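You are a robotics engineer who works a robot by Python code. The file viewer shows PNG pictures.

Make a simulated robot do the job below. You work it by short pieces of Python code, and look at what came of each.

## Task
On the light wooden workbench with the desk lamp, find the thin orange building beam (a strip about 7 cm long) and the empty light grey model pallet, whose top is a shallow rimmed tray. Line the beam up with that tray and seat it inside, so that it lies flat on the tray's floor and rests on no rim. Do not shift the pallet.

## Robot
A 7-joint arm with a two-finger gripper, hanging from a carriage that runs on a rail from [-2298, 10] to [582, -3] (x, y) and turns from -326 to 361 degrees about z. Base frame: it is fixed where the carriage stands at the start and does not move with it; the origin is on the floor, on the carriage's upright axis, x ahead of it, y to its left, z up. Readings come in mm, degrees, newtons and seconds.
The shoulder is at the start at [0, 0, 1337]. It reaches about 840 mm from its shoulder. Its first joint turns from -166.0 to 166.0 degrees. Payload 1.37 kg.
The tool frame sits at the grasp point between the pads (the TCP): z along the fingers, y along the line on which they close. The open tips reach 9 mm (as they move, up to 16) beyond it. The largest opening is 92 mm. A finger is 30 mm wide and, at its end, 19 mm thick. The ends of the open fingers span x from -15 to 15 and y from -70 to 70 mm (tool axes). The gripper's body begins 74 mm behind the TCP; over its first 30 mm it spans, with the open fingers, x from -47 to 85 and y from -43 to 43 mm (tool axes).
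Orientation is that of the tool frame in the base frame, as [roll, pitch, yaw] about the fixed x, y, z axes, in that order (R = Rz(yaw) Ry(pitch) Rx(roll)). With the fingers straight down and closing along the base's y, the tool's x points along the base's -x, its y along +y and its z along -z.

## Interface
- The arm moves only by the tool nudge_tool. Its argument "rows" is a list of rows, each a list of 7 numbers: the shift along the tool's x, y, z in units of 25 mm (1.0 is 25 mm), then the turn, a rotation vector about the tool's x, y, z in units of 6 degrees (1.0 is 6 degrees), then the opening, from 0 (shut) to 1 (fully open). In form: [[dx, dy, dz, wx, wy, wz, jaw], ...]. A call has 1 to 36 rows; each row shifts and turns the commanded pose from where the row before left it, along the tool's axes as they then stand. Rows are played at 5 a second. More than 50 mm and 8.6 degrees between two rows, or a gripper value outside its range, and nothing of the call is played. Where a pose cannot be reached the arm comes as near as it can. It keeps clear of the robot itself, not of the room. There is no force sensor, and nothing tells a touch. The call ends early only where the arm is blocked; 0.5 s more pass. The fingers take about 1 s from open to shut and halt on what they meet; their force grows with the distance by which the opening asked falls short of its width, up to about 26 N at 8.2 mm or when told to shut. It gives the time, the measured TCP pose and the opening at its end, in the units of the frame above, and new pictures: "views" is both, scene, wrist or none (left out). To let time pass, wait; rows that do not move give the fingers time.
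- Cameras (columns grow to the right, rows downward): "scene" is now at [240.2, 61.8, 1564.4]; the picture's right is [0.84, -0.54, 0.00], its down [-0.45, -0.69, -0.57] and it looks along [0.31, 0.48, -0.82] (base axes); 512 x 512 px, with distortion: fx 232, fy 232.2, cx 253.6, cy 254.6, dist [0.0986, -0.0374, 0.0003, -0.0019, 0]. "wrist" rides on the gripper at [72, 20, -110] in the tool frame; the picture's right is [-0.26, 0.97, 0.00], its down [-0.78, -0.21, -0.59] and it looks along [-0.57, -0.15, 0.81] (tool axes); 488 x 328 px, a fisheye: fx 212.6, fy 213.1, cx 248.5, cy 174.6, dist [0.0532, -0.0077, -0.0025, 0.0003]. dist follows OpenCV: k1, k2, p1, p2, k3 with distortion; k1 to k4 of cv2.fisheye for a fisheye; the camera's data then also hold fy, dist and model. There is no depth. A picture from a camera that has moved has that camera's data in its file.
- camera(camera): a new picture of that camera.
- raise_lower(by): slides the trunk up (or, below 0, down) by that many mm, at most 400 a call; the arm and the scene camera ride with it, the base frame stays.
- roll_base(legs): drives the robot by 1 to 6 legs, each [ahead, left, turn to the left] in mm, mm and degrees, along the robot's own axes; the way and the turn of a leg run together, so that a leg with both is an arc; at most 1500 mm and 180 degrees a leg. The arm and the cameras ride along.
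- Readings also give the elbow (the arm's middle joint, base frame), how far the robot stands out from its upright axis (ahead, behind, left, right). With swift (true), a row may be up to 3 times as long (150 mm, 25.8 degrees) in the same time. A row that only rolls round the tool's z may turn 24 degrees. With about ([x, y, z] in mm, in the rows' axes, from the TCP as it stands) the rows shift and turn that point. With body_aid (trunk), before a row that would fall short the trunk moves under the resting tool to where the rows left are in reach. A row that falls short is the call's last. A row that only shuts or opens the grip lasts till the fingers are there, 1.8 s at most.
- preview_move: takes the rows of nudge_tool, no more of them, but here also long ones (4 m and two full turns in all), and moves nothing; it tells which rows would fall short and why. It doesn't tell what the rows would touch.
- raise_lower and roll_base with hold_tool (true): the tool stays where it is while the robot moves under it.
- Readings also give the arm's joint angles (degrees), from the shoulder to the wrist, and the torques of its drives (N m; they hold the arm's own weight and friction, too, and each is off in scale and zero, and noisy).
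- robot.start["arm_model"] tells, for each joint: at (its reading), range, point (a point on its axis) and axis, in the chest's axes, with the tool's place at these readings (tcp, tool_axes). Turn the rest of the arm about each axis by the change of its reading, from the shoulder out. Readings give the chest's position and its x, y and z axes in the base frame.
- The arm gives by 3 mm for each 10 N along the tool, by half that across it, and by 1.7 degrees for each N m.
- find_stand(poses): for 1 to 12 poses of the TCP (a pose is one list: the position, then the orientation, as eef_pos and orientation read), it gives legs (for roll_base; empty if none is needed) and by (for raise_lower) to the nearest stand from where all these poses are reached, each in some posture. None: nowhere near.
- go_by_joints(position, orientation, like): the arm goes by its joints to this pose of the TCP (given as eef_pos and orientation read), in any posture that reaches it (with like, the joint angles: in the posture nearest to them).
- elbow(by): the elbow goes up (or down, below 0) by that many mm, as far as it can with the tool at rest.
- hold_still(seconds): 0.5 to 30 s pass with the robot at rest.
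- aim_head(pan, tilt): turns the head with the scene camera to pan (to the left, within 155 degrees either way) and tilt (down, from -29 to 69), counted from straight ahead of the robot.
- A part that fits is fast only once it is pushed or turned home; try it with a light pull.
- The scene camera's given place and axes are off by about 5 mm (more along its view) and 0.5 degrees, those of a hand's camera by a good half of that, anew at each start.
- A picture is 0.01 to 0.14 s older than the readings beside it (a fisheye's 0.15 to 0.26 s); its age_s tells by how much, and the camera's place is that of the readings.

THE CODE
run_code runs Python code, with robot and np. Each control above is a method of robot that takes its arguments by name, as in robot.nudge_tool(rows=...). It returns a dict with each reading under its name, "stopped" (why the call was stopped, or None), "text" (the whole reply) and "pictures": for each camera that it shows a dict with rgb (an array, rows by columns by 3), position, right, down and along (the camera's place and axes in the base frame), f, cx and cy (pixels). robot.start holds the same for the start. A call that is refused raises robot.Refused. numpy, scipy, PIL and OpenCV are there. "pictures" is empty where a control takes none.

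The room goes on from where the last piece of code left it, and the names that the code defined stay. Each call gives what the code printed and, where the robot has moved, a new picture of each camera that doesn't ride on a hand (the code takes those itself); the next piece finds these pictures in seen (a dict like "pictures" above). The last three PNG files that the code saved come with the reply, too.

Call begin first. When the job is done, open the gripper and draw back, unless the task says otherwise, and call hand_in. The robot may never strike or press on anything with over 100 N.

Request:
begin()

```text
The code runs in /workdir/runs/start0.
t: 0.0
eef_pos: [262.3, 255.4, 1029.9]
orientation: [179.9, 0.0, 179.9]
gripper_width: 91.5
joint angles: [-53.6, -27.9, 91.2, 51.8, 0.0, -115.2, 53.6]
joint torques: [0.22, 8.68, 11.84, 6.44, -0.77, 0.05, 0.05]
elbow: [50.0, 63.4, 1160.9]
trunk travel left (down, up): [-456.0, 204.0]
robot x, y, heading: [0.6, -1.8, -0.3]
stands out: [338.0, 122.0, 341.0, 141.0]
chest position: [-0.6, 1.3, 1337.0]
chest axes: [[1.0, 0.0, 0.0], [0.0, 1.0, 0.0], [0.0, 0.0, 1.0]]
head pan, tilt: [57.0, 55.4]
at 0 s; pictures: scene
```

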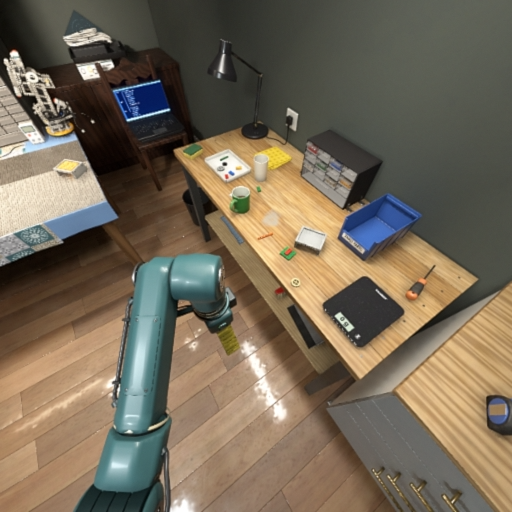

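```python
import numpy as np, cv2
from PIL import Image
st=robot.start
print({k:v for k,v in st.items() if k not in('pictures','text')})
p=st['pictures']['scene']
print({k:v for k,v in p.items() if k!='rgb'})
im=Image.fromarray(p['rgb'])
im.crop((220,170,360,310)).resize((980,980),Image.BICUBIC).save('a.png')
```

```text
{'stopped': None, 't': 0.0, 'eef_pos': [262.3, 255.4, 1029.9], 'orientation': [179.9, 0.0, 179.9], 'gripper_width': 91.5, 'joint angles': [-53.6, -27.9, 91.2, 51.8, 0.0, -115.2, 53.6], 'joint torques': [0.22, 8.68, 11.84, 6.44, -0.77, 0.05, 0.05], 'elbow': [50.0, 63.4, 1160.9], 'trunk travel left (down, up)': [-456.0, 204.0], 'robot x, y, heading': [0.6, -1.8, -0.3], 'stands out': [338.0, 122.0, 341.0, 141.0], 'chest position': [-0.6, 1.3, 1337.0], 'chest axes': [[1.0, 0.0, 0.0], [0.0, 1.0, 0.0], [0.0, 0.0, 1.0]], 'head pan, tilt': [57.0, 55.4], 'arm_model': {'at': [-53.62, -27.91, 91.25, 51.83, 0.0, -115.16, 53.62], 'range': [[-164.0, 164.0], [-66.0, 124.0], [-26.0, 95.0], [2.0, 147.0], [-164.0, 164.0], [-115.0, 115.0], [-172.0, 172.0]], 'point': [[0.0, 0.0, 98.3], [0.0, 0.0, 0.0], [-43.3, -58.7, -137.7], [48.7, 66.1, -176.3], [107.6, 146.0, -168.4], [262.5, 254.5, -84.2], [262.5, 254.5, -154.2]], 'axis': [[0.0, 0.0, -1.0], [0.8051, -0.5931, 0.0], [0.8051, -0.5931, 0.0], [0.8051, -0.5931, 0.0], [0.5368, 0.7287, 0.4253], [0.8051, -0.5931, 0.0], [0.0001, 0.0, -1.0]], 'slides': [False, False, False, False, False, False, False], 'tcp': [262.5, 254.5, -307.2], 'tool_axes': [[-1.0, 0.0, -0.0001], [0.0, 1.0, 0.0], [0.0001, 0.0, -1.0]]}}
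{'position': array([ 240.2,   61.8, 1564.4]), 'right': array([ 0.8388, -0.5445,  0.    ]), 'down': array([-0.4482, -0.6904, -0.5679]), 'along': array([ 0.3092,  0.4763, -0.8231]), 'f': 232.0, 'cx': 253.6, 'cy': 254.6, 'fy': 232.2, 'dist': array([ 0.0986, -0.0374,  0.0003, -0.0019,  0.    ]), 'model': 'radial', 'age_s': 0.04}
at 0 s; pictures: a.png
```

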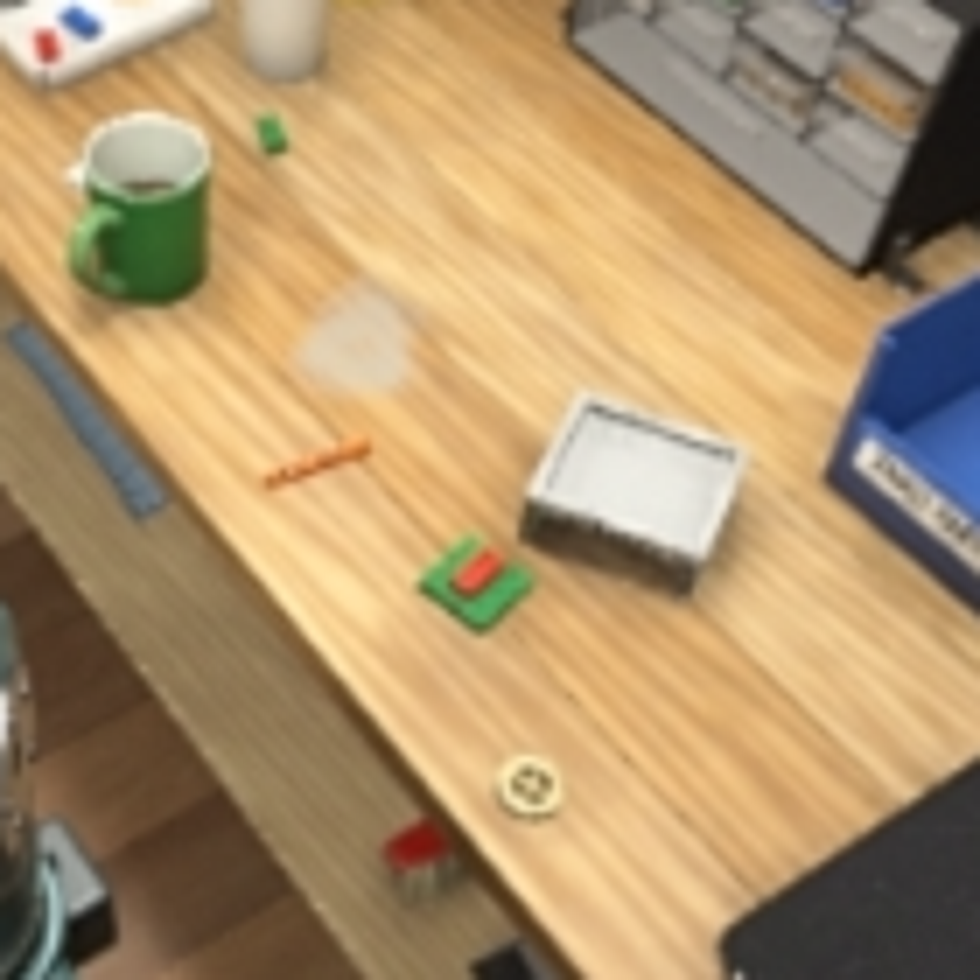

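```python
from scipy.spatial.transform import Rotation as Rot
def Kof(p): return np.array([[p['f'],0,p['cx']],[0,p.get('fy',p['f']),p['cy']],[0,0,1.]])
def Rof(p): return np.array([p['right'],p['down'],p['along']]).T
def ray(p,uv):
    uv=np.array(uv,float).reshape(-1,1,2)
    if p['model']=='radial': n=cv2.undistortPoints(uv,Kof(p),np.array(p['dist'],float))
    else: n=cv2.fisheye.undistortPoints(uv,Kof(p),np.array(p['dist'],float)[:4])
    n=n.reshape(-1,2); d=np.c_[n,np.ones(len(n))]@Rof(p).T
    return d/np.linalg.norm(d,axis=1,keepdims=True)
def onz(p,uv,z):
    d=ray(p,uv); o=np.array(p['position']); return o+d*((z-o[2])/d[:,2:3])
def proj(p,X):
    X=(np.array(X,float).reshape(-1,3)-p['position'])@Rof(p)
    if p['model']=='radial': uv,_=cv2.projectPoints(X.reshape(-1,1,3),np.zeros(3),np.zeros(3),Kof(p),np.array(p['dist'],float))
    else: uv,_=cv2.fisheye.projectPoints(X.reshape(-1,1,3),np.zeros(3),np.zeros(3),Kof(p),np.array(p['dist'],float)[:4])
    return uv.reshape(-1,2)
def tri(obs):
    A=np.zeros((3,3));b=np.zeros(3)
    for p,uv in obs:
        d=ray(p,uv)[0];M=np.eye(3)-np.outer(d,d);A+=M;b+=M@p['position']
    X=np.linalg.solve(A,b)
    return X,[np.round(proj(p,X)[0]-uv,2) for p,uv in obs]
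def show(p,name,box=None,s=3):
    im=Image.fromarray(p['rgb'])
    if box: im=im.crop(box)
    im.resize((int(im.width*s),int(im.height*s)),Image.BICUBIC).save(name)
np.set_printoptions(suppress=True,precision=2,linewidth=150)
S0=p
for z in (700,750,800,850):
    print(z,onz(p,[[258,239],[273,234],[311,238],[240,205],[174,151],[359,380],[478,279]],z))
r=robot.camera(camera='wrist')
W0=r['pictures']['wrist'];print({k:v for k,v in W0.items() if k!='rgb'})
show(W0,'w.png',s=2)
```

```text
700 [[ 631.36  625.99  700.  ]
 [ 708.89  612.13  700.  ]
 [ 844.97  493.99  700.  ]
 [ 677.87  867.66  700.  ]
 [ 576.44 1498.21  700.  ]
 [ 583.29  -32.86  700.  ]
 [1258.28  -29.72  700.  ]]
750 [[ 608.73  593.36  750.  ]
 [ 681.78  580.29  750.  ]
 [ 809.99  468.99  750.  ]
 [ 652.56  821.05  750.  ]
 [ 556.99 1415.12  750.  ]
 [ 563.44  -27.38  750.  ]
 [1199.39  -24.42  750.  ]]
800 [[ 586.11  560.72  800.  ]
 [ 654.67  548.46  800.  ]
 [ 775.01  443.99  800.  ]
 [ 627.24  774.43  800.  ]
 [ 537.54 1332.03  800.  ]
 [ 543.59  -21.91  800.  ]
 [1140.5   -19.13  800.  ]]
850 [[ 563.48  528.09  850.  ]
 [ 627.56  516.63  850.  ]
 [ 740.02  418.99  850.  ]
 [ 601.92  727.82  850.  ]
 [ 518.09 1248.95  850.  ]
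 [ 523.75  -16.43  850.  ]
 [1081.61  -13.84  850.  ]]
{'position': array([ 189.5,  274.7, 1139.9]), 'right': array([0.26, 0.97, 0.  ]), 'down': array([ 0.78, -0.21,  0.59]), 'along': array([ 0.57, -0.15, -0.81]), 'f': 212.6, 'cx': 248.5, 'cy': 174.6, 'fy': 213.1, 'dist': array([ 0.05, -0.01, -0.  ,  0.  ]), 'model': 'fisheye', 'age_s': 0.217}
at 0 s; pictures: w.png
```

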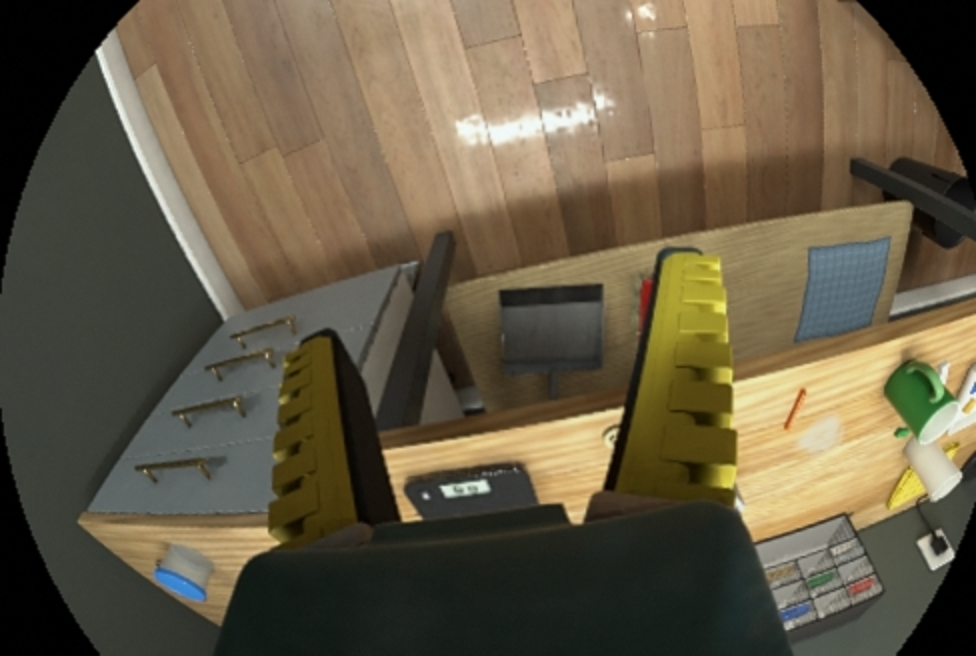

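```python
print(tri([(S0,[257.6,238.9]),(W0,[401.5,194.8])]))
print(tri([(S0,[272.5,233.6]),(W0,[393,214])]))
print(tri([(S0,[258.5,188.8]),(W0,[451,216])]))
print(tri([(S0,[295.5,282]),(W0,[308,218.5])]))
print(robot.find_stand(poses=[[620,560,850,180,0,180],[760,440,850,180,0,180],[620,560,1000,180,0,180]]))
```

```text
(array([580.29, 558.38, 810.15]), [array([-0.41, -0.45]), array([-0.98,  0.09])])
(array([649.58, 548.68, 808.67]), [array([-0.36, -0.44]), array([-0.87,  0.02])])
(array([748.22, 803.63, 820.  ]), [array([-0.31, -0.24]), array([-0.53,  0.12])])
(array([587.66, 315.05, 805.5 ]), [array([0.02, 0.05]), array([0.09, 0.01])])
{'stopped': None, 'text': 'legs: [[579.0, -2.6, 0.0]]\nby: -200.0', 'legs': [[579.0, -2.6, 0.0]], 'by': -200.0, 'pictures': {}}
at 0 s; pictures: scene
```

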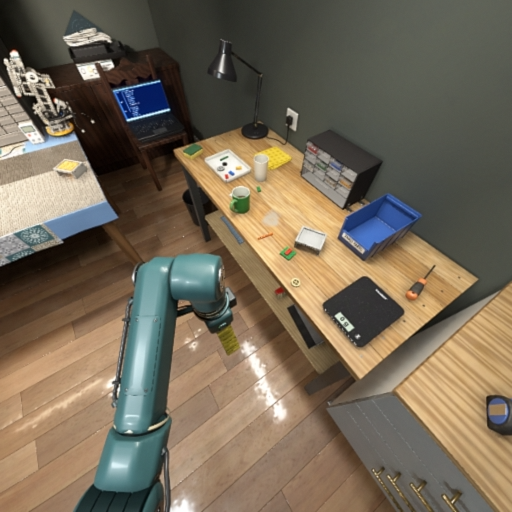

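```python
def brief(r):
    print({k:r[k] for k in ('stopped','t','eef_pos','orientation','gripper_width','joint angles','joint torques','elbow','robot x, y, heading','chest position') if k in r})
r=robot.raise_lower(by=60);brief(r)
r=robot.roll_base(legs=[[330,0,0]]);brief(r)
S1=r['pictures']['scene']
W1=robot.camera(camera='wrist')['pictures']['wrist'];show(W1,'w.png',s=2)
```

```text
{'stopped': None, 't': 1.3, 'eef_pos': [261.9, 254.2, 1089.3], 'orientation': [179.9, 0.0, 179.9], 'gripper_width': 91.5, 'joint angles': [-53.6, -28.0, 91.6, 51.4, 0.0, -115.1, 53.6], 'joint torques': [0.07, 9.14, 11.91, 6.99, -0.85, -0.09, 0.03], 'elbow': [47.6, 65.6, 1220.4], 'robot x, y, heading': [0.6, -1.8, -0.3], 'chest position': [0.3, -0.1, 1396.3]}
{'stopped': None, 't': 3.6, 'eef_pos': [590.2, 253.2, 1090.2], 'orientation': [179.9, 0.0, 179.9], 'gripper_width': 91.5, 'joint angles': [-53.6, -27.9, 91.6, 51.5, 0.0, -115.1, 53.6], 'joint torques': [0.05, 8.74, 12.11, 7.32, -0.8, 0.05, 0.09], 'elbow': [376.6, 66.3, 1221.0], 'robot x, y, heading': [331.2, -3.1, -0.1], 'chest position': [328.9, 0.0, 1396.6]}
at 4 s; pictures: scene, w.png
```

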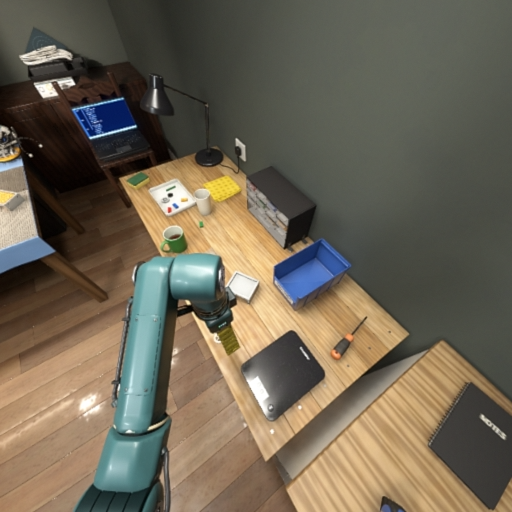

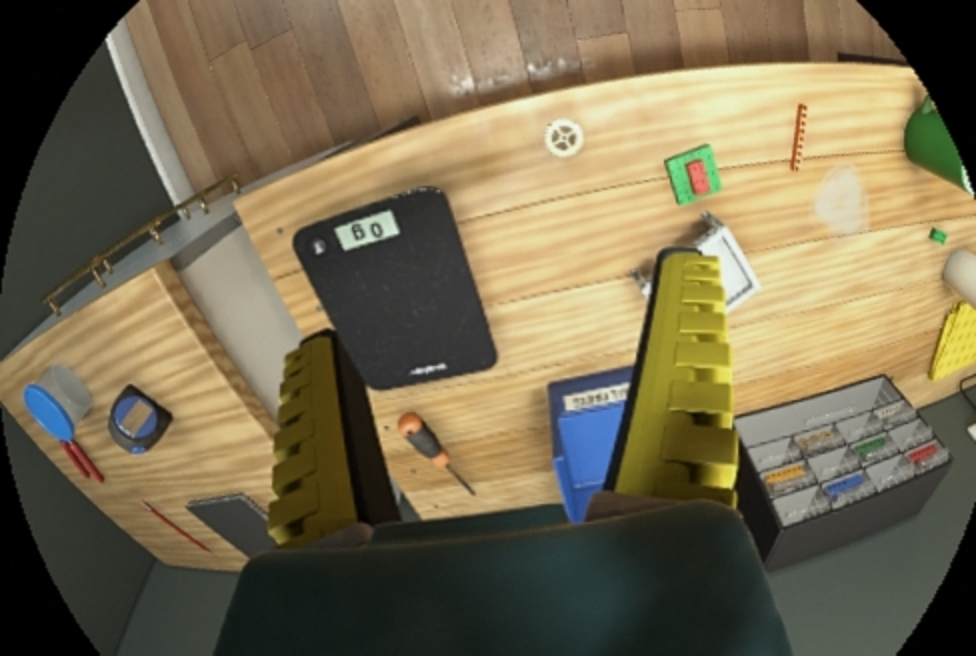

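```python
print(tri([(S0,[257.6,238.9]),(W0,[401.5,194.8]),(W1,[401.5,52])]))
print(tri([(S0,[272.5,233.6]),(W0,[393,214]),(W1,[397.5,85])]))
r=robot.roll_base(legs=[[235,0,0]]);brief(r)
last=r
def Rr(o): return Rot.from_euler('xyz',o,degrees=True).as_matrix()
def Rdown(yaw): return Rr([180,0,yaw])
def mkrows(p0,R0,p1,R1,jaw,step=25.,astep=6.):
    p0=np.array(p0,float);p1=np.array(p1,float)
    rv=Rot.from_matrix(R0.T@R1).as_rotvec()
    ang=np.degrees(np.linalg.norm(rv))
    n=int(max(1,np.ceil(np.linalg.norm(p1-p0)/step),np.ceil(ang/astep)))
    rows=[];R=R0.copy()
    for i in range(n):
        d=R.T@((p1-p0)/n)
        rows.append([float(v) for v in list(d/25)+list(np.degrees(rv)/n/6)+[jaw]])
        R=R@Rot.from_rotvec(rv/n).as_matrix()
    return rows
JAW=1.0
def plan(p1,R1,jaw=None,**k):
    return mkrows(last['eef_pos'],Rr(last['orientation']),p1,R1,JAW if jaw is None else jaw,**k)
def goto(p1,R1,jaw=None,views='none',step=25.,astep=6.,quiet=False,**k):
    global last,JAW
    if jaw is not None: JAW=jaw
    rows=plan(p1,R1,step=step,astep=astep)
    assert len(rows)<=36
    kw=dict(rows=rows,**k)
    if views!='none': kw['views']=views
    last=robot.nudge_tool(**kw)
    if not quiet: brief(last)
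    return last
def wpic():
    return robot.camera(camera='wrist')['pictures']['wrist']
r=robot.raise_lower(by=-160);brief(r) if False else None
last=r;brief(r)
```

```text
(array([586.4 , 564.17, 804.13]), [array([ 0.02, -1.09]), array([-0.71, -0.26]), array([-1.06, -0.99])])
(array([654.71, 552.71, 804.62]), [array([ 0.  , -0.95]), array([-0.62, -0.16]), array([-0.83, -0.91])])
{'stopped': None, 't': 5.5, 'eef_pos': [825.2, 252.6, 1089.4], 'orientation': [179.9, 0.0, -180.0], 'gripper_width': 91.5, 'joint angles': [-53.6, -27.9, 91.6, 51.4, 0.0, -115.1, 53.6], 'joint torques': [-0.08, 8.61, 12.35, 7.15, -0.85, 0.03, 0.06], 'elbow': [612.5, 63.6, 1218.5], 'robot x, y, heading': [563.9, 2.4, 0.2], 'chest position': [564.2, -4.0, 1395.3]}
{'stopped': None, 't': 8.1, 'eef_pos': [826.7, 251.5, 931.6], 'orientation': [179.9, 0.0, -180.0], 'gripper_width': 91.5, 'joint angles': [-53.6, -27.8, 90.9, 52.0, 0.0, -115.1, 53.6], 'joint torques': [0.4, 8.89, 11.78, 6.22, -0.78, 0.08, 0.1], 'elbow': [612.0, 67.1, 1060.5], 'robot x, y, heading': [562.2, -3.7, 0.3], 'chest position': [563.7, -3.2, 1237.7]}
at 8 s; pictures: scene
```

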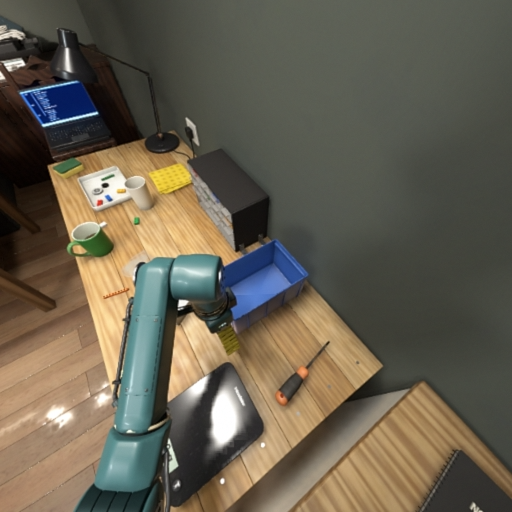

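```python
S2=seen['scene']
W2=wpic();show(W2,'w.png',s=2)
print(tri([(S0,[388,193.5]),(S1,[322,239.5]),(S2,[276,240])]))
for P,y in (([760,440,960],180),([620,558,900],172),([620,558,815],172),([760,440,840],120)):
    print(P,robot.preview_move(rows=plan(P,Rdown(y)))['text'])
```

```text
(array([1096.95,  389.15,  914.  ]), [array([0.48, 0.94]), array([-0.15, -0.54]), array([-0.4 , -0.53])])
[760, 440, 960] every row is in reach
[620, 558, 900] every row is in reach
[620, 558, 815] every row is in reach
[760, 440, 840] every row is in reach
at 8 s; pictures: scene, w.png
```

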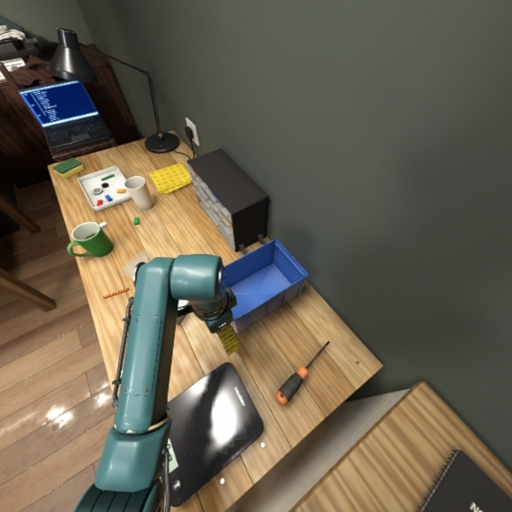

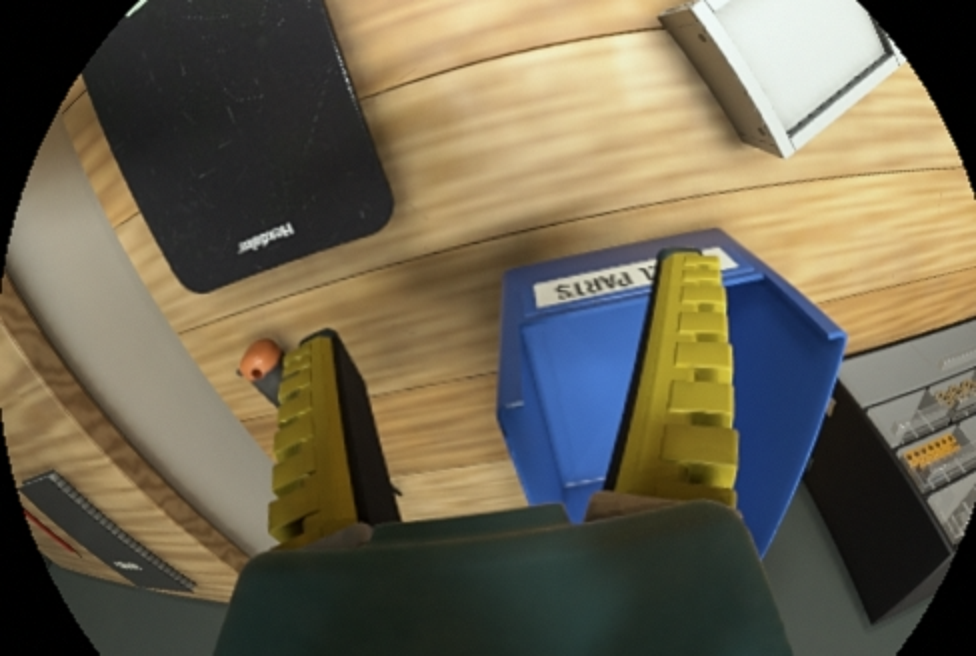

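```python
goto([790,290,960],Rdown(180))
goto([775,440,930],Rdown(180))
W3=wpic();show(W3,'w.png',s=2)
```

```text
{'stopped': None, 't': 8.9, 'eef_pos': [812.1, 267.6, 939.6], 'orientation': [179.9, 0.0, -180.0], 'gripper_width': 91.5, 'joint angles': [-56.9, -27.2, 91.0, 51.6, -0.1, -115.5, 56.9], 'joint torques': [0.71, 8.52, 11.99, 6.76, -0.71, -0.05, 0.04], 'elbow': [609.0, 66.4, 1069.6], 'robot x, y, heading': [562.2, -3.7, 0.3], 'chest position': [564.0, -3.4, 1244.7]}
{'stopped': None, 't': 10.9, 'eef_pos': [775.2, 440.5, 930.1], 'orientation': [-179.8, 0.0, -179.9], 'gripper_width': 91.5, 'joint angles': [-71.6, 14.2, 66.1, 25.5, -0.1, -106.0, 71.6], 'joint torques': [0.13, 15.63, 12.59, 7.72, -0.75, 0.09, 0.1], 'elbow': [627.0, 185.8, 1108.0], 'robot x, y, heading': [562.2, -3.7, 0.3], 'chest position': [564.8, -4.0, 1249.8]}
at 11 s; pictures: scene, w.png
```

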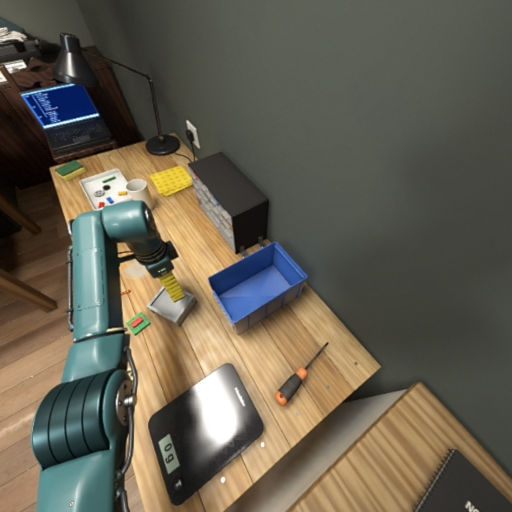

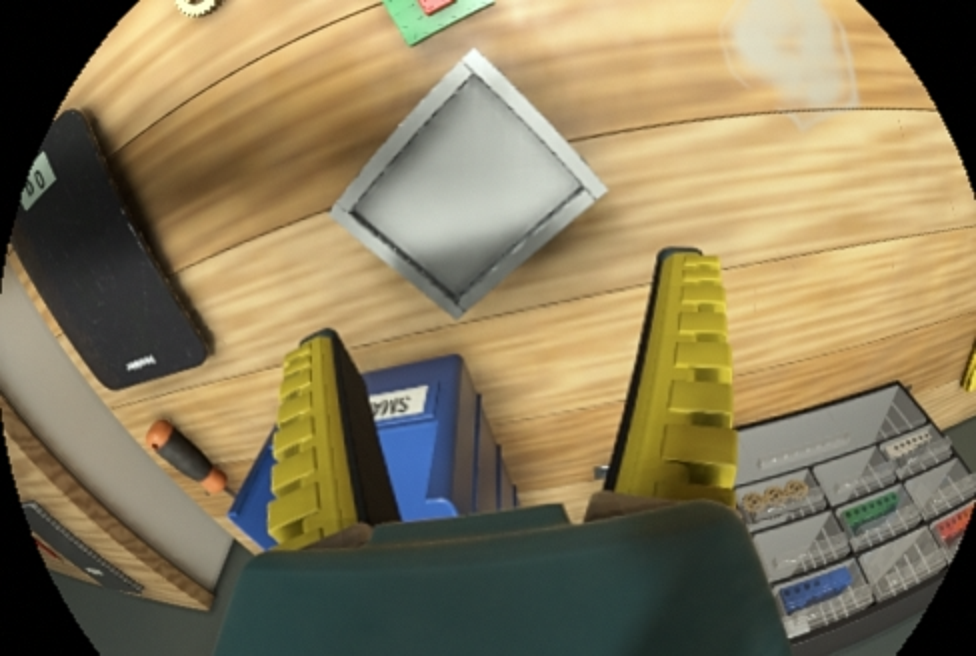

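```python
c3=np.array([(473,48),(608,190),(458,319),(330,210)])/2-0.25
for z in (830,840,850):
    X=onz(W3,c3,z);print(X,[np.linalg.norm(X[i]-X[(i+1)%4]).round(1) for i in range(4)],[np.degrees(np.arctan2(*(X[(i+1)%4]-X[i])[1::-1])).round(1) for i in range(4)])
goto([720,440,900],Rdown(180))
W4=wpic();show(W4,'w4.png',s=2)
goto([790,470,890],Rdown(180))
W5=wpic();show(W5,'w5.png',s=2)
```

```text
[[687.44 451.57 830.  ]
 [768.64 497.89 830.  ]
 [822.37 402.63 830.  ]
 [739.98 358.08 830.  ]] [np.float64(93.5), np.float64(109.4), np.float64(93.7), np.float64(107.2)] [np.float64(29.7), np.float64(-60.6), np.float64(-151.6), np.float64(119.3)]
[[688.17 451.96 840.  ]
 [765.47 496.05 840.  ]
 [816.62 405.38 840.  ]
 [738.19 362.96 840.  ]] [np.float64(89.0), np.float64(104.1), np.float64(89.2), np.float64(102.1)] [np.float64(29.7), np.float64(-60.6), np.float64(-151.6), np.float64(119.3)]
[[688.91 452.35 850.  ]
 [762.3  494.22 850.  ]
 [810.87 408.12 850.  ]
 [736.4  367.84 850.  ]] [np.float64(84.5), np.float64(98.9), np.float64(84.7), np.float64(96.9)] [np.float64(29.7), np.float64(-60.6), np.float64(-151.6), np.float64(119.3)]
{'stopped': None, 't': 11.9, 'eef_pos': [719.8, 439.1, 899.6], 'orientation': [180.0, 0.2, -179.9], 'gripper_width': 91.5, 'joint angles': [-78.0, 5.5, 69.4, 30.1, -0.1, -104.9, 78.0], 'joint torques': [0.36, 14.17, 12.4, 7.0, -0.74, -0.1, 0.05], 'elbow': [598.1, 166.5, 1081.2], 'robot x, y, heading': [562.2, -3.7, 0.3], 'chest position': [564.0, -2.4, 1242.5]}
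{'stopped': None, 't': 13.8, 'eef_pos': [790.3, 469.4, 888.9], 'orientation': [180.0, 0.1, -179.9], 'gripper_width': 91.5, 'joint angles': [-71.1, 25.8, 53.4, 19.9, 0.0, -99.1, 71.1], 'joint torques': [-0.03, 18.46, 12.38, 6.96, -0.9, 0.06, 0.1], 'elbow': [636.3, 211.6, 1102.4], 'robot x, y, heading': [562.2, -3.7, 0.3], 'chest position': [564.1, -2.0, 1235.4]}
at 14 s; pictures: scene, w4.png, w5.png
```

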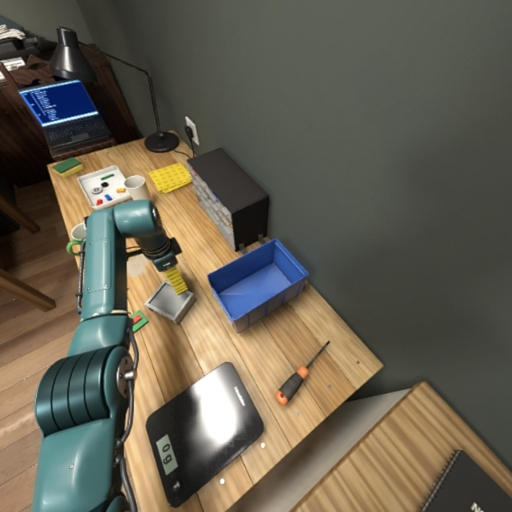

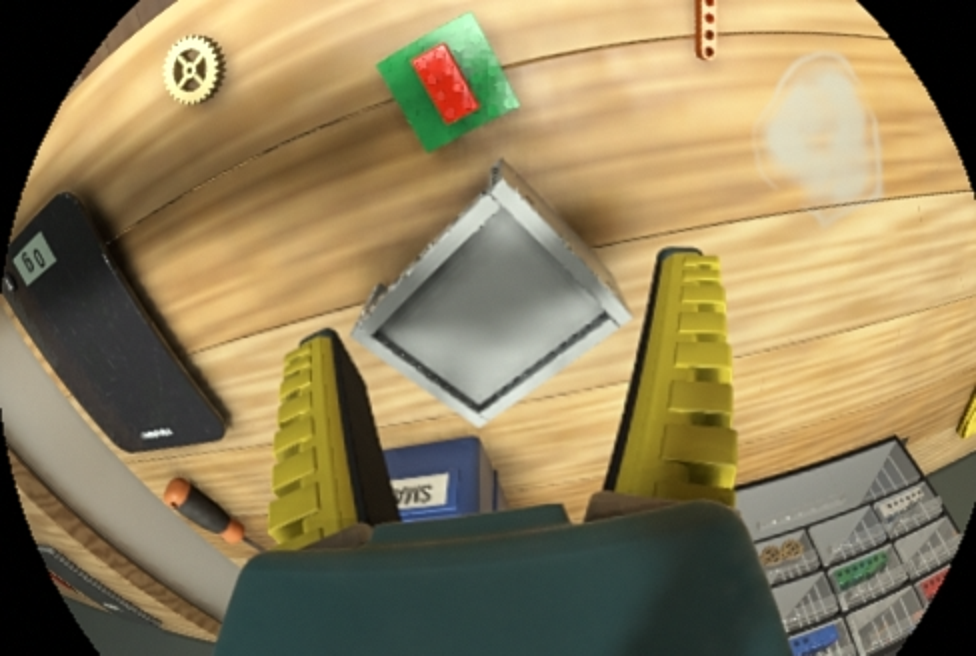

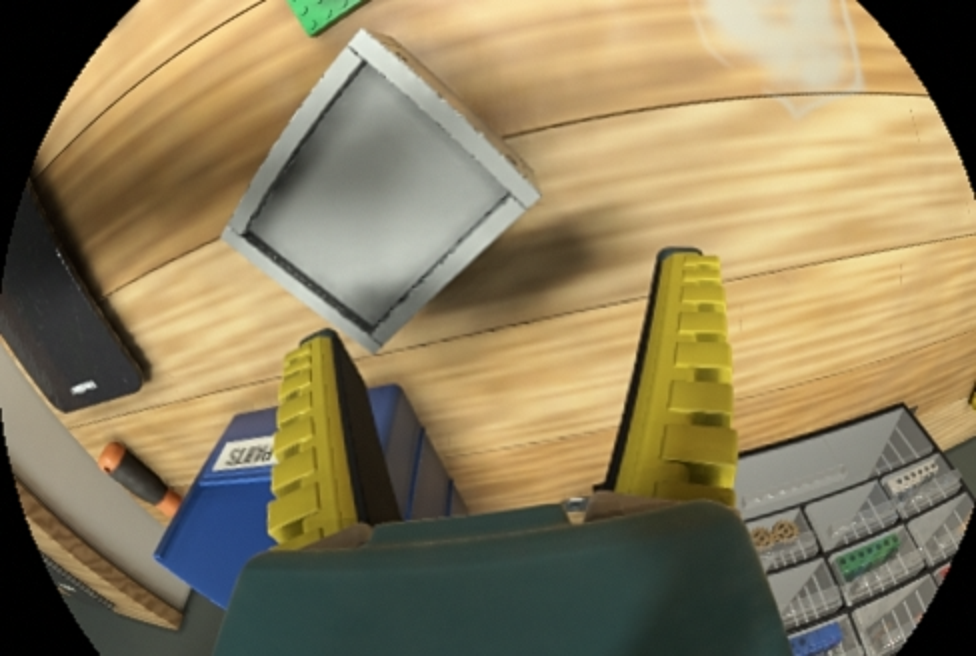

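```python
def h(a): return np.array(a,float)/2-0.25
c4=h([(497,177),(632,319),(479,428),(351,333)])
c5=h([(361,29),(540,198),(375,354),(221,236)])
C=[]
for i in range(4):
    X,e=tri([(W3,c3[i]),(W4,c4[i]),(W5,c5[i])]);print(X,e);C.append(X)
C=np.array(C);print(C.mean(0),[np.linalg.norm(C[i]-C[(i+1)%4]).round(1) for i in range(4)])
goto([757,425,890],Rdown(119.5))
W6=wpic();show(W6,'w6.png',s=2)
```

```text
[686.19 450.46 835.55] [array([-2.  , -1.36]), array([1.71, 0.27]), array([0.59, 1.4 ])]
[764.39 495.29 841.03] [array([-0.72, -0.63]), array([ 0.5 , -0.03]), array([0.28, 0.86])]
[815.94 404.51 840.39] [array([-0.97, -0.14]), array([ 0.97, -0.44]), array([-0.06,  0.67])]
[737.4  361.73 840.56] [array([-1.54, -0.15]), array([0.99, 0.35]), array([ 0.66, -0.28])]
[750.98 428.   839.38] [np.float64(90.3), np.float64(104.4), np.float64(89.4), np.float64(102.6)]
{'stopped': None, 't': 16.5, 'eef_pos': [756.2, 426.9, 892.1], 'orientation': [180.0, -0.3, 119.2], 'gripper_width': 91.5, 'joint angles': [-73.1, 5.8, 68.2, 31.2, 0.2, -105.0, 134.0], 'joint torques': [0.57, 14.32, 12.32, 7.25, -0.94, 0.01, 0.08], 'elbow': [615.6, 166.8, 1069.5], 'robot x, y, heading': [562.2, -3.7, 0.3], 'chest position': [564.2, -1.8, 1235.4]}
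at 17 s; pictures: scene, w6.png
```

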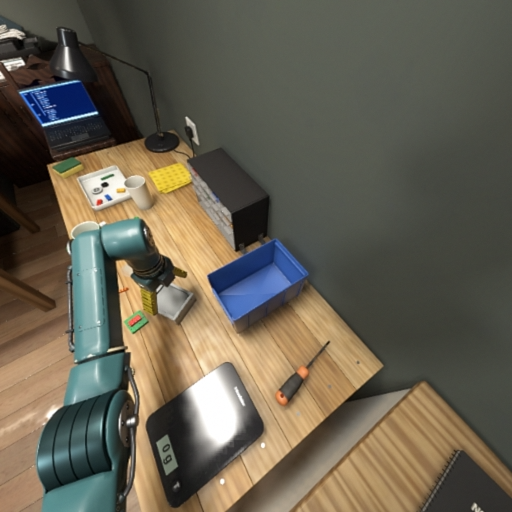

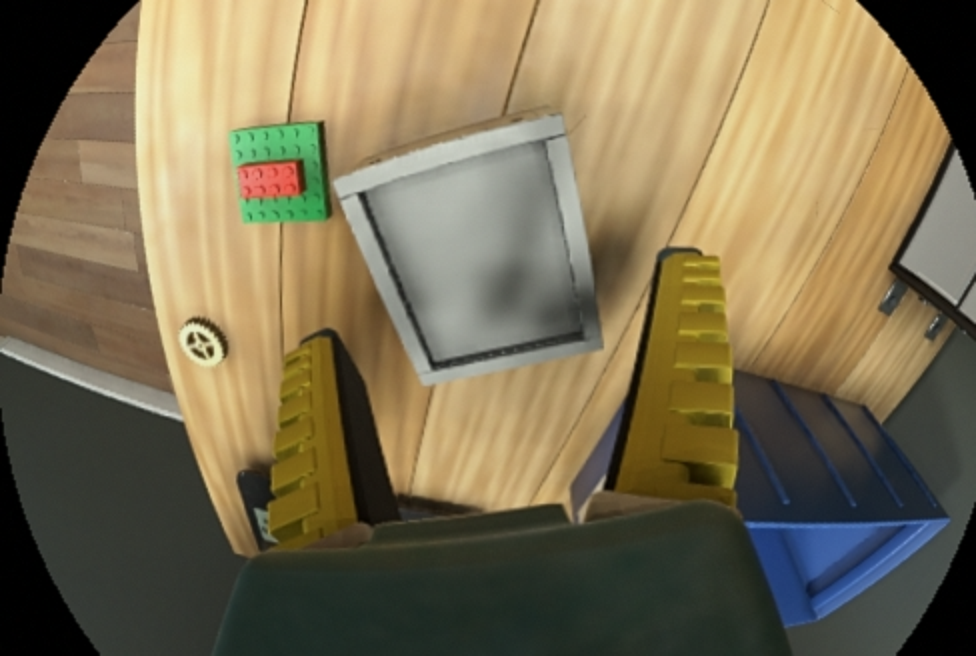

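```python
def ortho(p,c,z,yaw=0,half=(70,70),s=6,name=None,grid=10):
    a=np.radians(yaw);u=np.array([np.cos(a),np.sin(a),0]);v=np.array([-np.sin(a),np.cos(a),0])
    xs=np.arange(-half[0]*s,half[0]*s+1)/s;ys=np.arange(half[1]*s,-half[1]*s-1,-1)/s
    U,V=np.meshgrid(xs,ys)
    X=np.array([c[0],c[1],z])+U[...,None]*u+V[...,None]*v
    uv=proj(p,X.reshape(-1,3)).reshape(U.shape+(2,)).astype(np.float32)
    im=cv2.remap(p['rgb'],uv[...,0],uv[...,1],cv2.INTER_CUBIC)
    out=im.copy()
    if grid:
        for gx in range(-(half[0]//grid)*grid,half[0]+1,grid):
            for gy in range(-(half[1]//grid)*grid,half[1]+1,grid):
                cv2.circle(out,(int((gx+half[0])*s),int((half[1]-gy)*s)),3 if gx==gy==0 else 1,(255,0,0) if gx==0 or gy==0 else (0,0,255),-1)
    if name: Image.fromarray(out).save(name)
    return out
ims=[ortho(w,(751.5,428.5),840,119.4,(65,55),4) for w in (W3,W4,W5,W6)]
Image.fromarray(np.vstack([np.hstack(ims[:2]),np.hstack(ims[2:])])).save('o.png')
goto([700,490,910],Rdown(150))
goto([625,557,880],Rdown(171))
W7=wpic();show(W7,'w7.png',s=2)
```

```text
{'stopped': None, 't': 18.3, 'eef_pos': [701.4, 489.9, 909.0], 'orientation': [179.8, 0.1, 150.3], 'gripper_width': 91.5, 'joint angles': [-81.4, 21.0, 58.8, 24.0, -0.3, -103.6, 111.1], 'joint torques': [0.76, 16.21, 12.45, 7.27, -0.77, 0.05, 0.1], 'elbow': [596.8, 211.5, 1095.6], 'robot x, y, heading': [562.2, -3.6, 0.3], 'chest position': [564.1, -1.9, 1235.4]}
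{'stopped': None, 't': 19.8, 'eef_pos': [623.5, 555.8, 880.2], 'orientation': [-179.5, -0.1, 170.5], 'gripper_width': 91.5, 'joint angles': [-89.9, 43.8, 35.5, 14.0, 0.3, -93.7, 99.4], 'joint torques': [0.53, 19.34, 12.2, 6.82, -0.8, 0.01, 0.1], 'elbow': [563.5, 264.8, 1121.0], 'robot x, y, heading': [562.2, -3.7, 0.3], 'chest position': [563.8, -3.1, 1227.4]}
at 20 s; pictures: scene, o.png, w7.png
```

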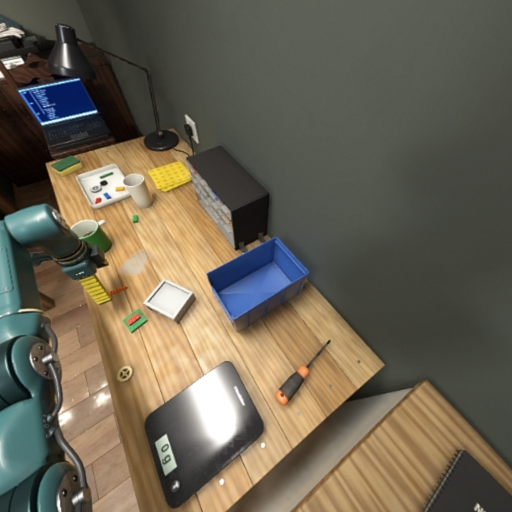

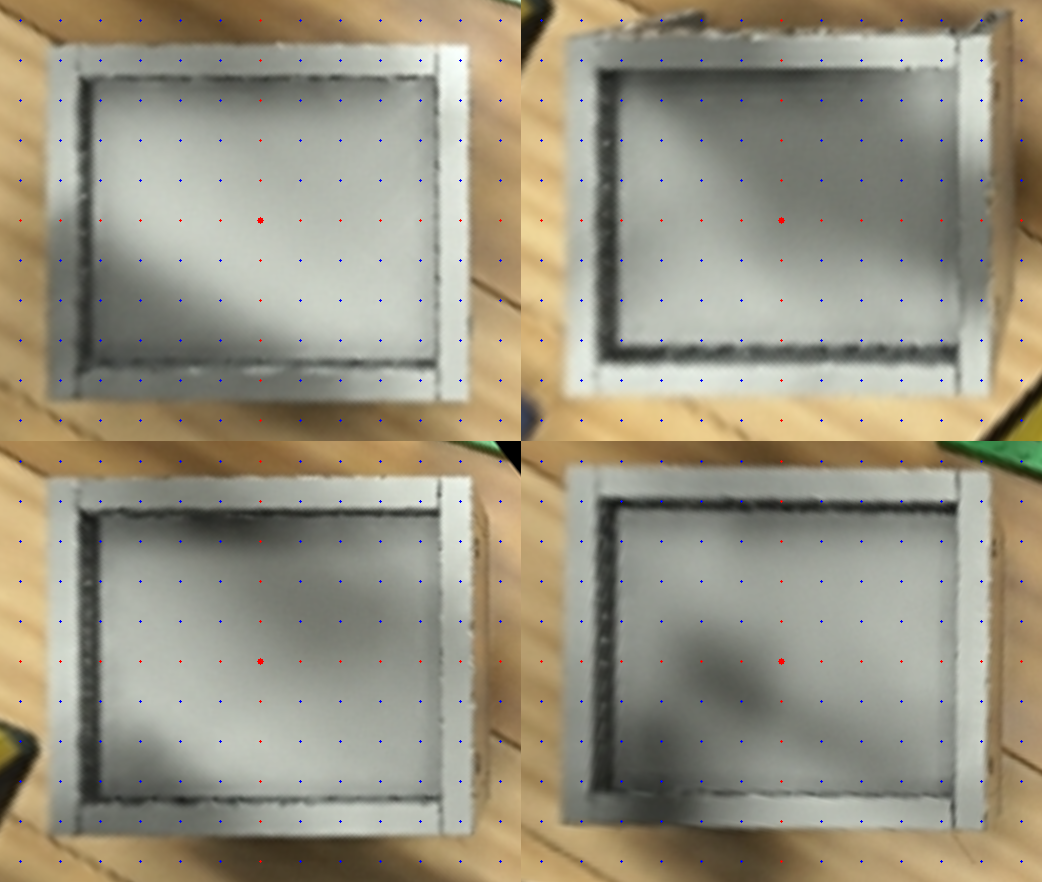

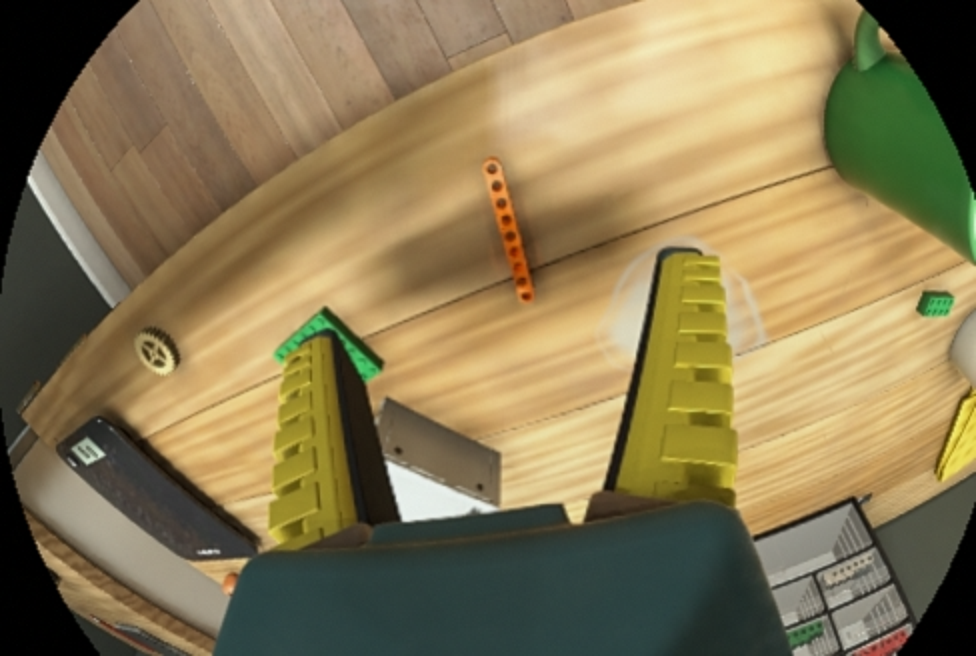

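```python
goto([600,540,860],Rdown(171))
W8=wpic();show(W8,'w8.png',s=2)
goto([650,570,850],Rdown(171))
W9=wpic();show(W9,'w9.png',s=2)
goto([620,557,860],Rdown(171),jaw=0.0)
last=robot.hold_still(seconds=1);brief(last)
W10=wpic();show(W10,'w10.png',s=2)
```

```text
{'stopped': None, 't': 20.6, 'eef_pos': [600.9, 541.7, 859.0], 'orientation': [179.8, 0.1, 171.0], 'gripper_width': 91.5, 'joint angles': [-92.5, 34.8, 40.7, 16.9, -0.1, -92.3, 101.5], 'joint torques': [0.66, 19.25, 12.11, 6.84, -0.8, 0.06, 0.04], 'elbow': [555.4, 244.6, 1106.1], 'robot x, y, heading': [562.2, -3.7, 0.3], 'chest position': [563.2, -3.1, 1237.0]}
{'stopped': None, 't': 21.7, 'eef_pos': [650.2, 570.0, 851.8], 'orientation': [180.0, -0.1, 171.0], 'gripper_width': 91.5, 'joint angles': [-87.3, 54.6, 22.3, 9.3, 0.1, -86.2, 96.4], 'joint torques': [0.02, 20.44, 12.22, 7.09, -0.99, 0.08, 0.09], 'elbow': [578.6, 282.7, 1127.3], 'robot x, y, heading': [562.2, -3.7, 0.3], 'chest position': [564.8, -2.0, 1219.8]}
{'stopped': None, 't': 22.5, 'eef_pos': [619.1, 555.8, 857.9], 'orientation': [179.9, 0.0, 171.5], 'gripper_width': 13.6, 'joint angles': [-90.4, 43.0, 35.3, 13.5, 0.1, -91.6, 99.0], 'joint torques': [0.49, 19.84, 12.44, 7.17, -0.78, -0.09, 0.06], 'elbow': [562.7, 260.3, 1108.8], 'robot x, y, heading': [562.2, -3.7, 0.3], 'chest position': [564.9, -2.0, 1220.0]}
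{'stopped': None, 't': 23.5, 'eef_pos': [619.4, 555.9, 858.3], 'orientation': [-180.0, -0.1, 171.4], 'gripper_width': 0.0, 'joint angles': [-90.4, 43.3, 35.0, 13.4, 0.2, -91.7, 99.0], 'joint torques': [0.12, 19.69, 12.33, 7.13, -0.79, 0.02, 0.08], 'elbow': [561.5, 263.3, 1107.2], 'robot x, y, heading': [562.2, -3.7, 0.3], 'chest position': [564.9, -2.1, 1220.0]}
at 24 s; pictures: scene, w8.png, w9.png, w10.png
```

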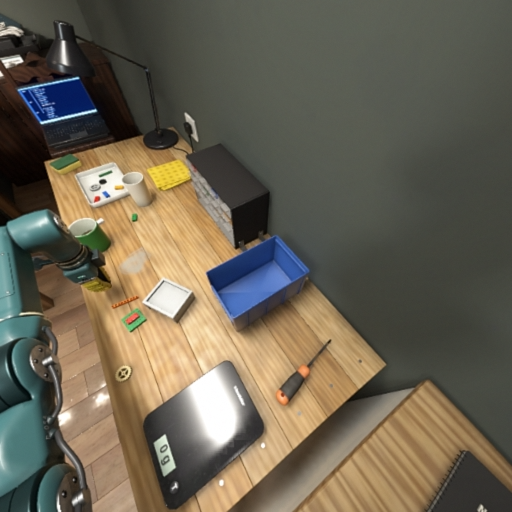

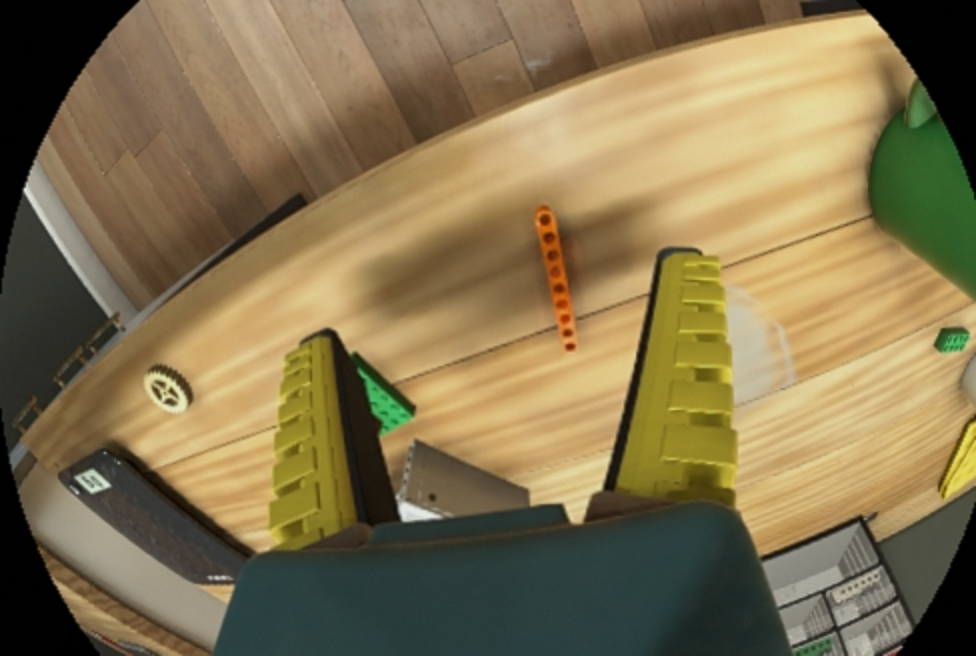

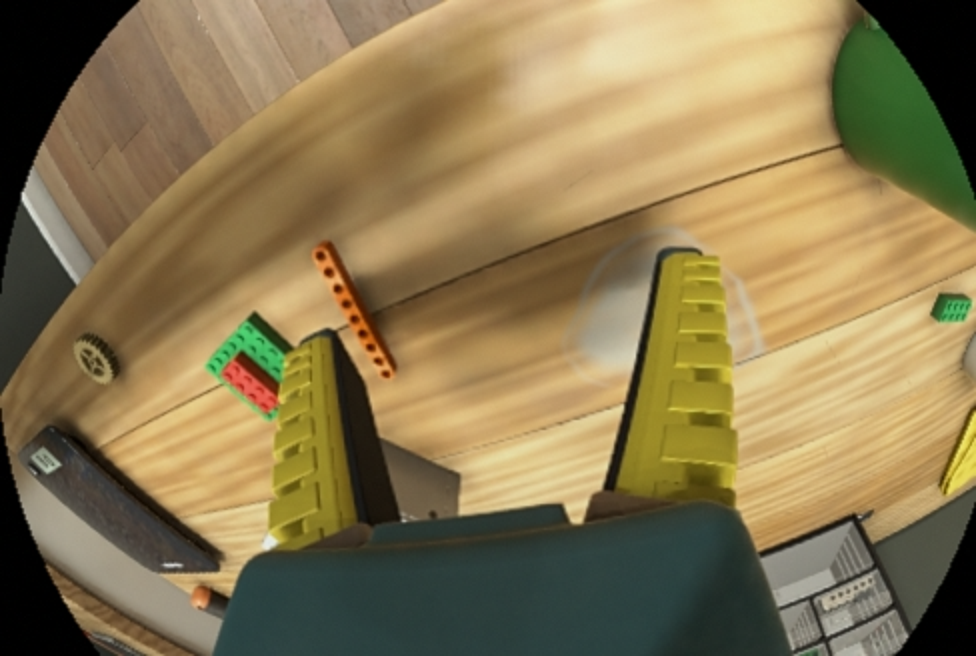

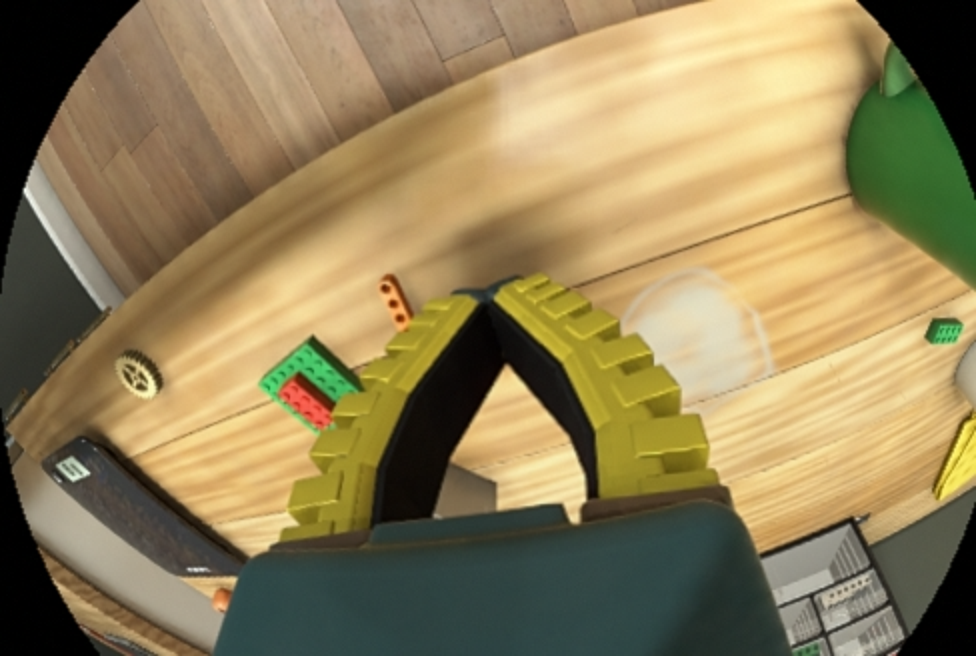

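```python
print('W7',onz(W7,h([(492,169),(526,296)]),809))
print('W8',onz(W8,h([(544,219),(570,346)]),809))
print('W9',onz(W9,h([(321,257),(388,372)]),809))
print('W10',onz(W10,h([(385,289)]),809))
print(tri([(W7,h((492,169))),(W8,h((544,219)))]),tri([(W7,h((526,296))),(W8,h((570,346)))]))
goto([640,520,875],Rdown(171),jaw=1.0)
last=robot.hold_still(seconds=2);brief(last)
W11=wpic();show(W11,'w11.png',s=2)
```

```text
W7 [[588.97 568.4  809.  ]
 [651.15 557.65 809.  ]]
W8 [[588.25 567.68 809.  ]
 [649.72 557.16 809.  ]]
W9 [[611.91 509.49 809.  ]
 [673.9  503.45 809.  ]]
W10 [[607.8  509.59 809.  ]]
(array([590.  , 567.68, 803.81]), [array([-0.13,  0.15]), array([ 0.13, -0.15])]) (array([654.73, 556.52, 802.22]), [array([-0.01,  0.  ]), array([-0.01,  0.  ])])
{'stopped': None, 't': 24.4, 'eef_pos': [638.3, 520.4, 876.0], 'orientation': [179.6, 0.3, 171.1], 'gripper_width': 87.9, 'joint angles': [-88.3, 26.8, 52.5, 20.0, -0.2, -98.9, 97.3], 'joint torques': [0.74, 17.98, 12.41, 6.87, -0.96, 0.05, 0.01], 'elbow': [573.7, 229.0, 1084.4], 'robot x, y, heading': [562.2, -3.6, 0.3], 'chest position': [564.8, -2.0, 1220.0]}
{'stopped': None, 't': 26.4, 'eef_pos': [638.6, 520.5, 875.9], 'orientation': [179.7, 0.2, 171.0], 'gripper_width': 92.1, 'joint angles': [-88.3, 27.1, 52.2, 19.8, -0.3, -98.9, 97.3], 'joint torques': [0.25, 17.5, 12.47, 7.23, -0.85, 0.02, 0.11], 'elbow': [569.5, 226.3, 1088.8], 'robot x, y, heading': [562.2, -3.7, 0.3], 'chest position': [564.9, -2.1, 1220.0]}
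at 26 s; pictures: scene, w11.png
```

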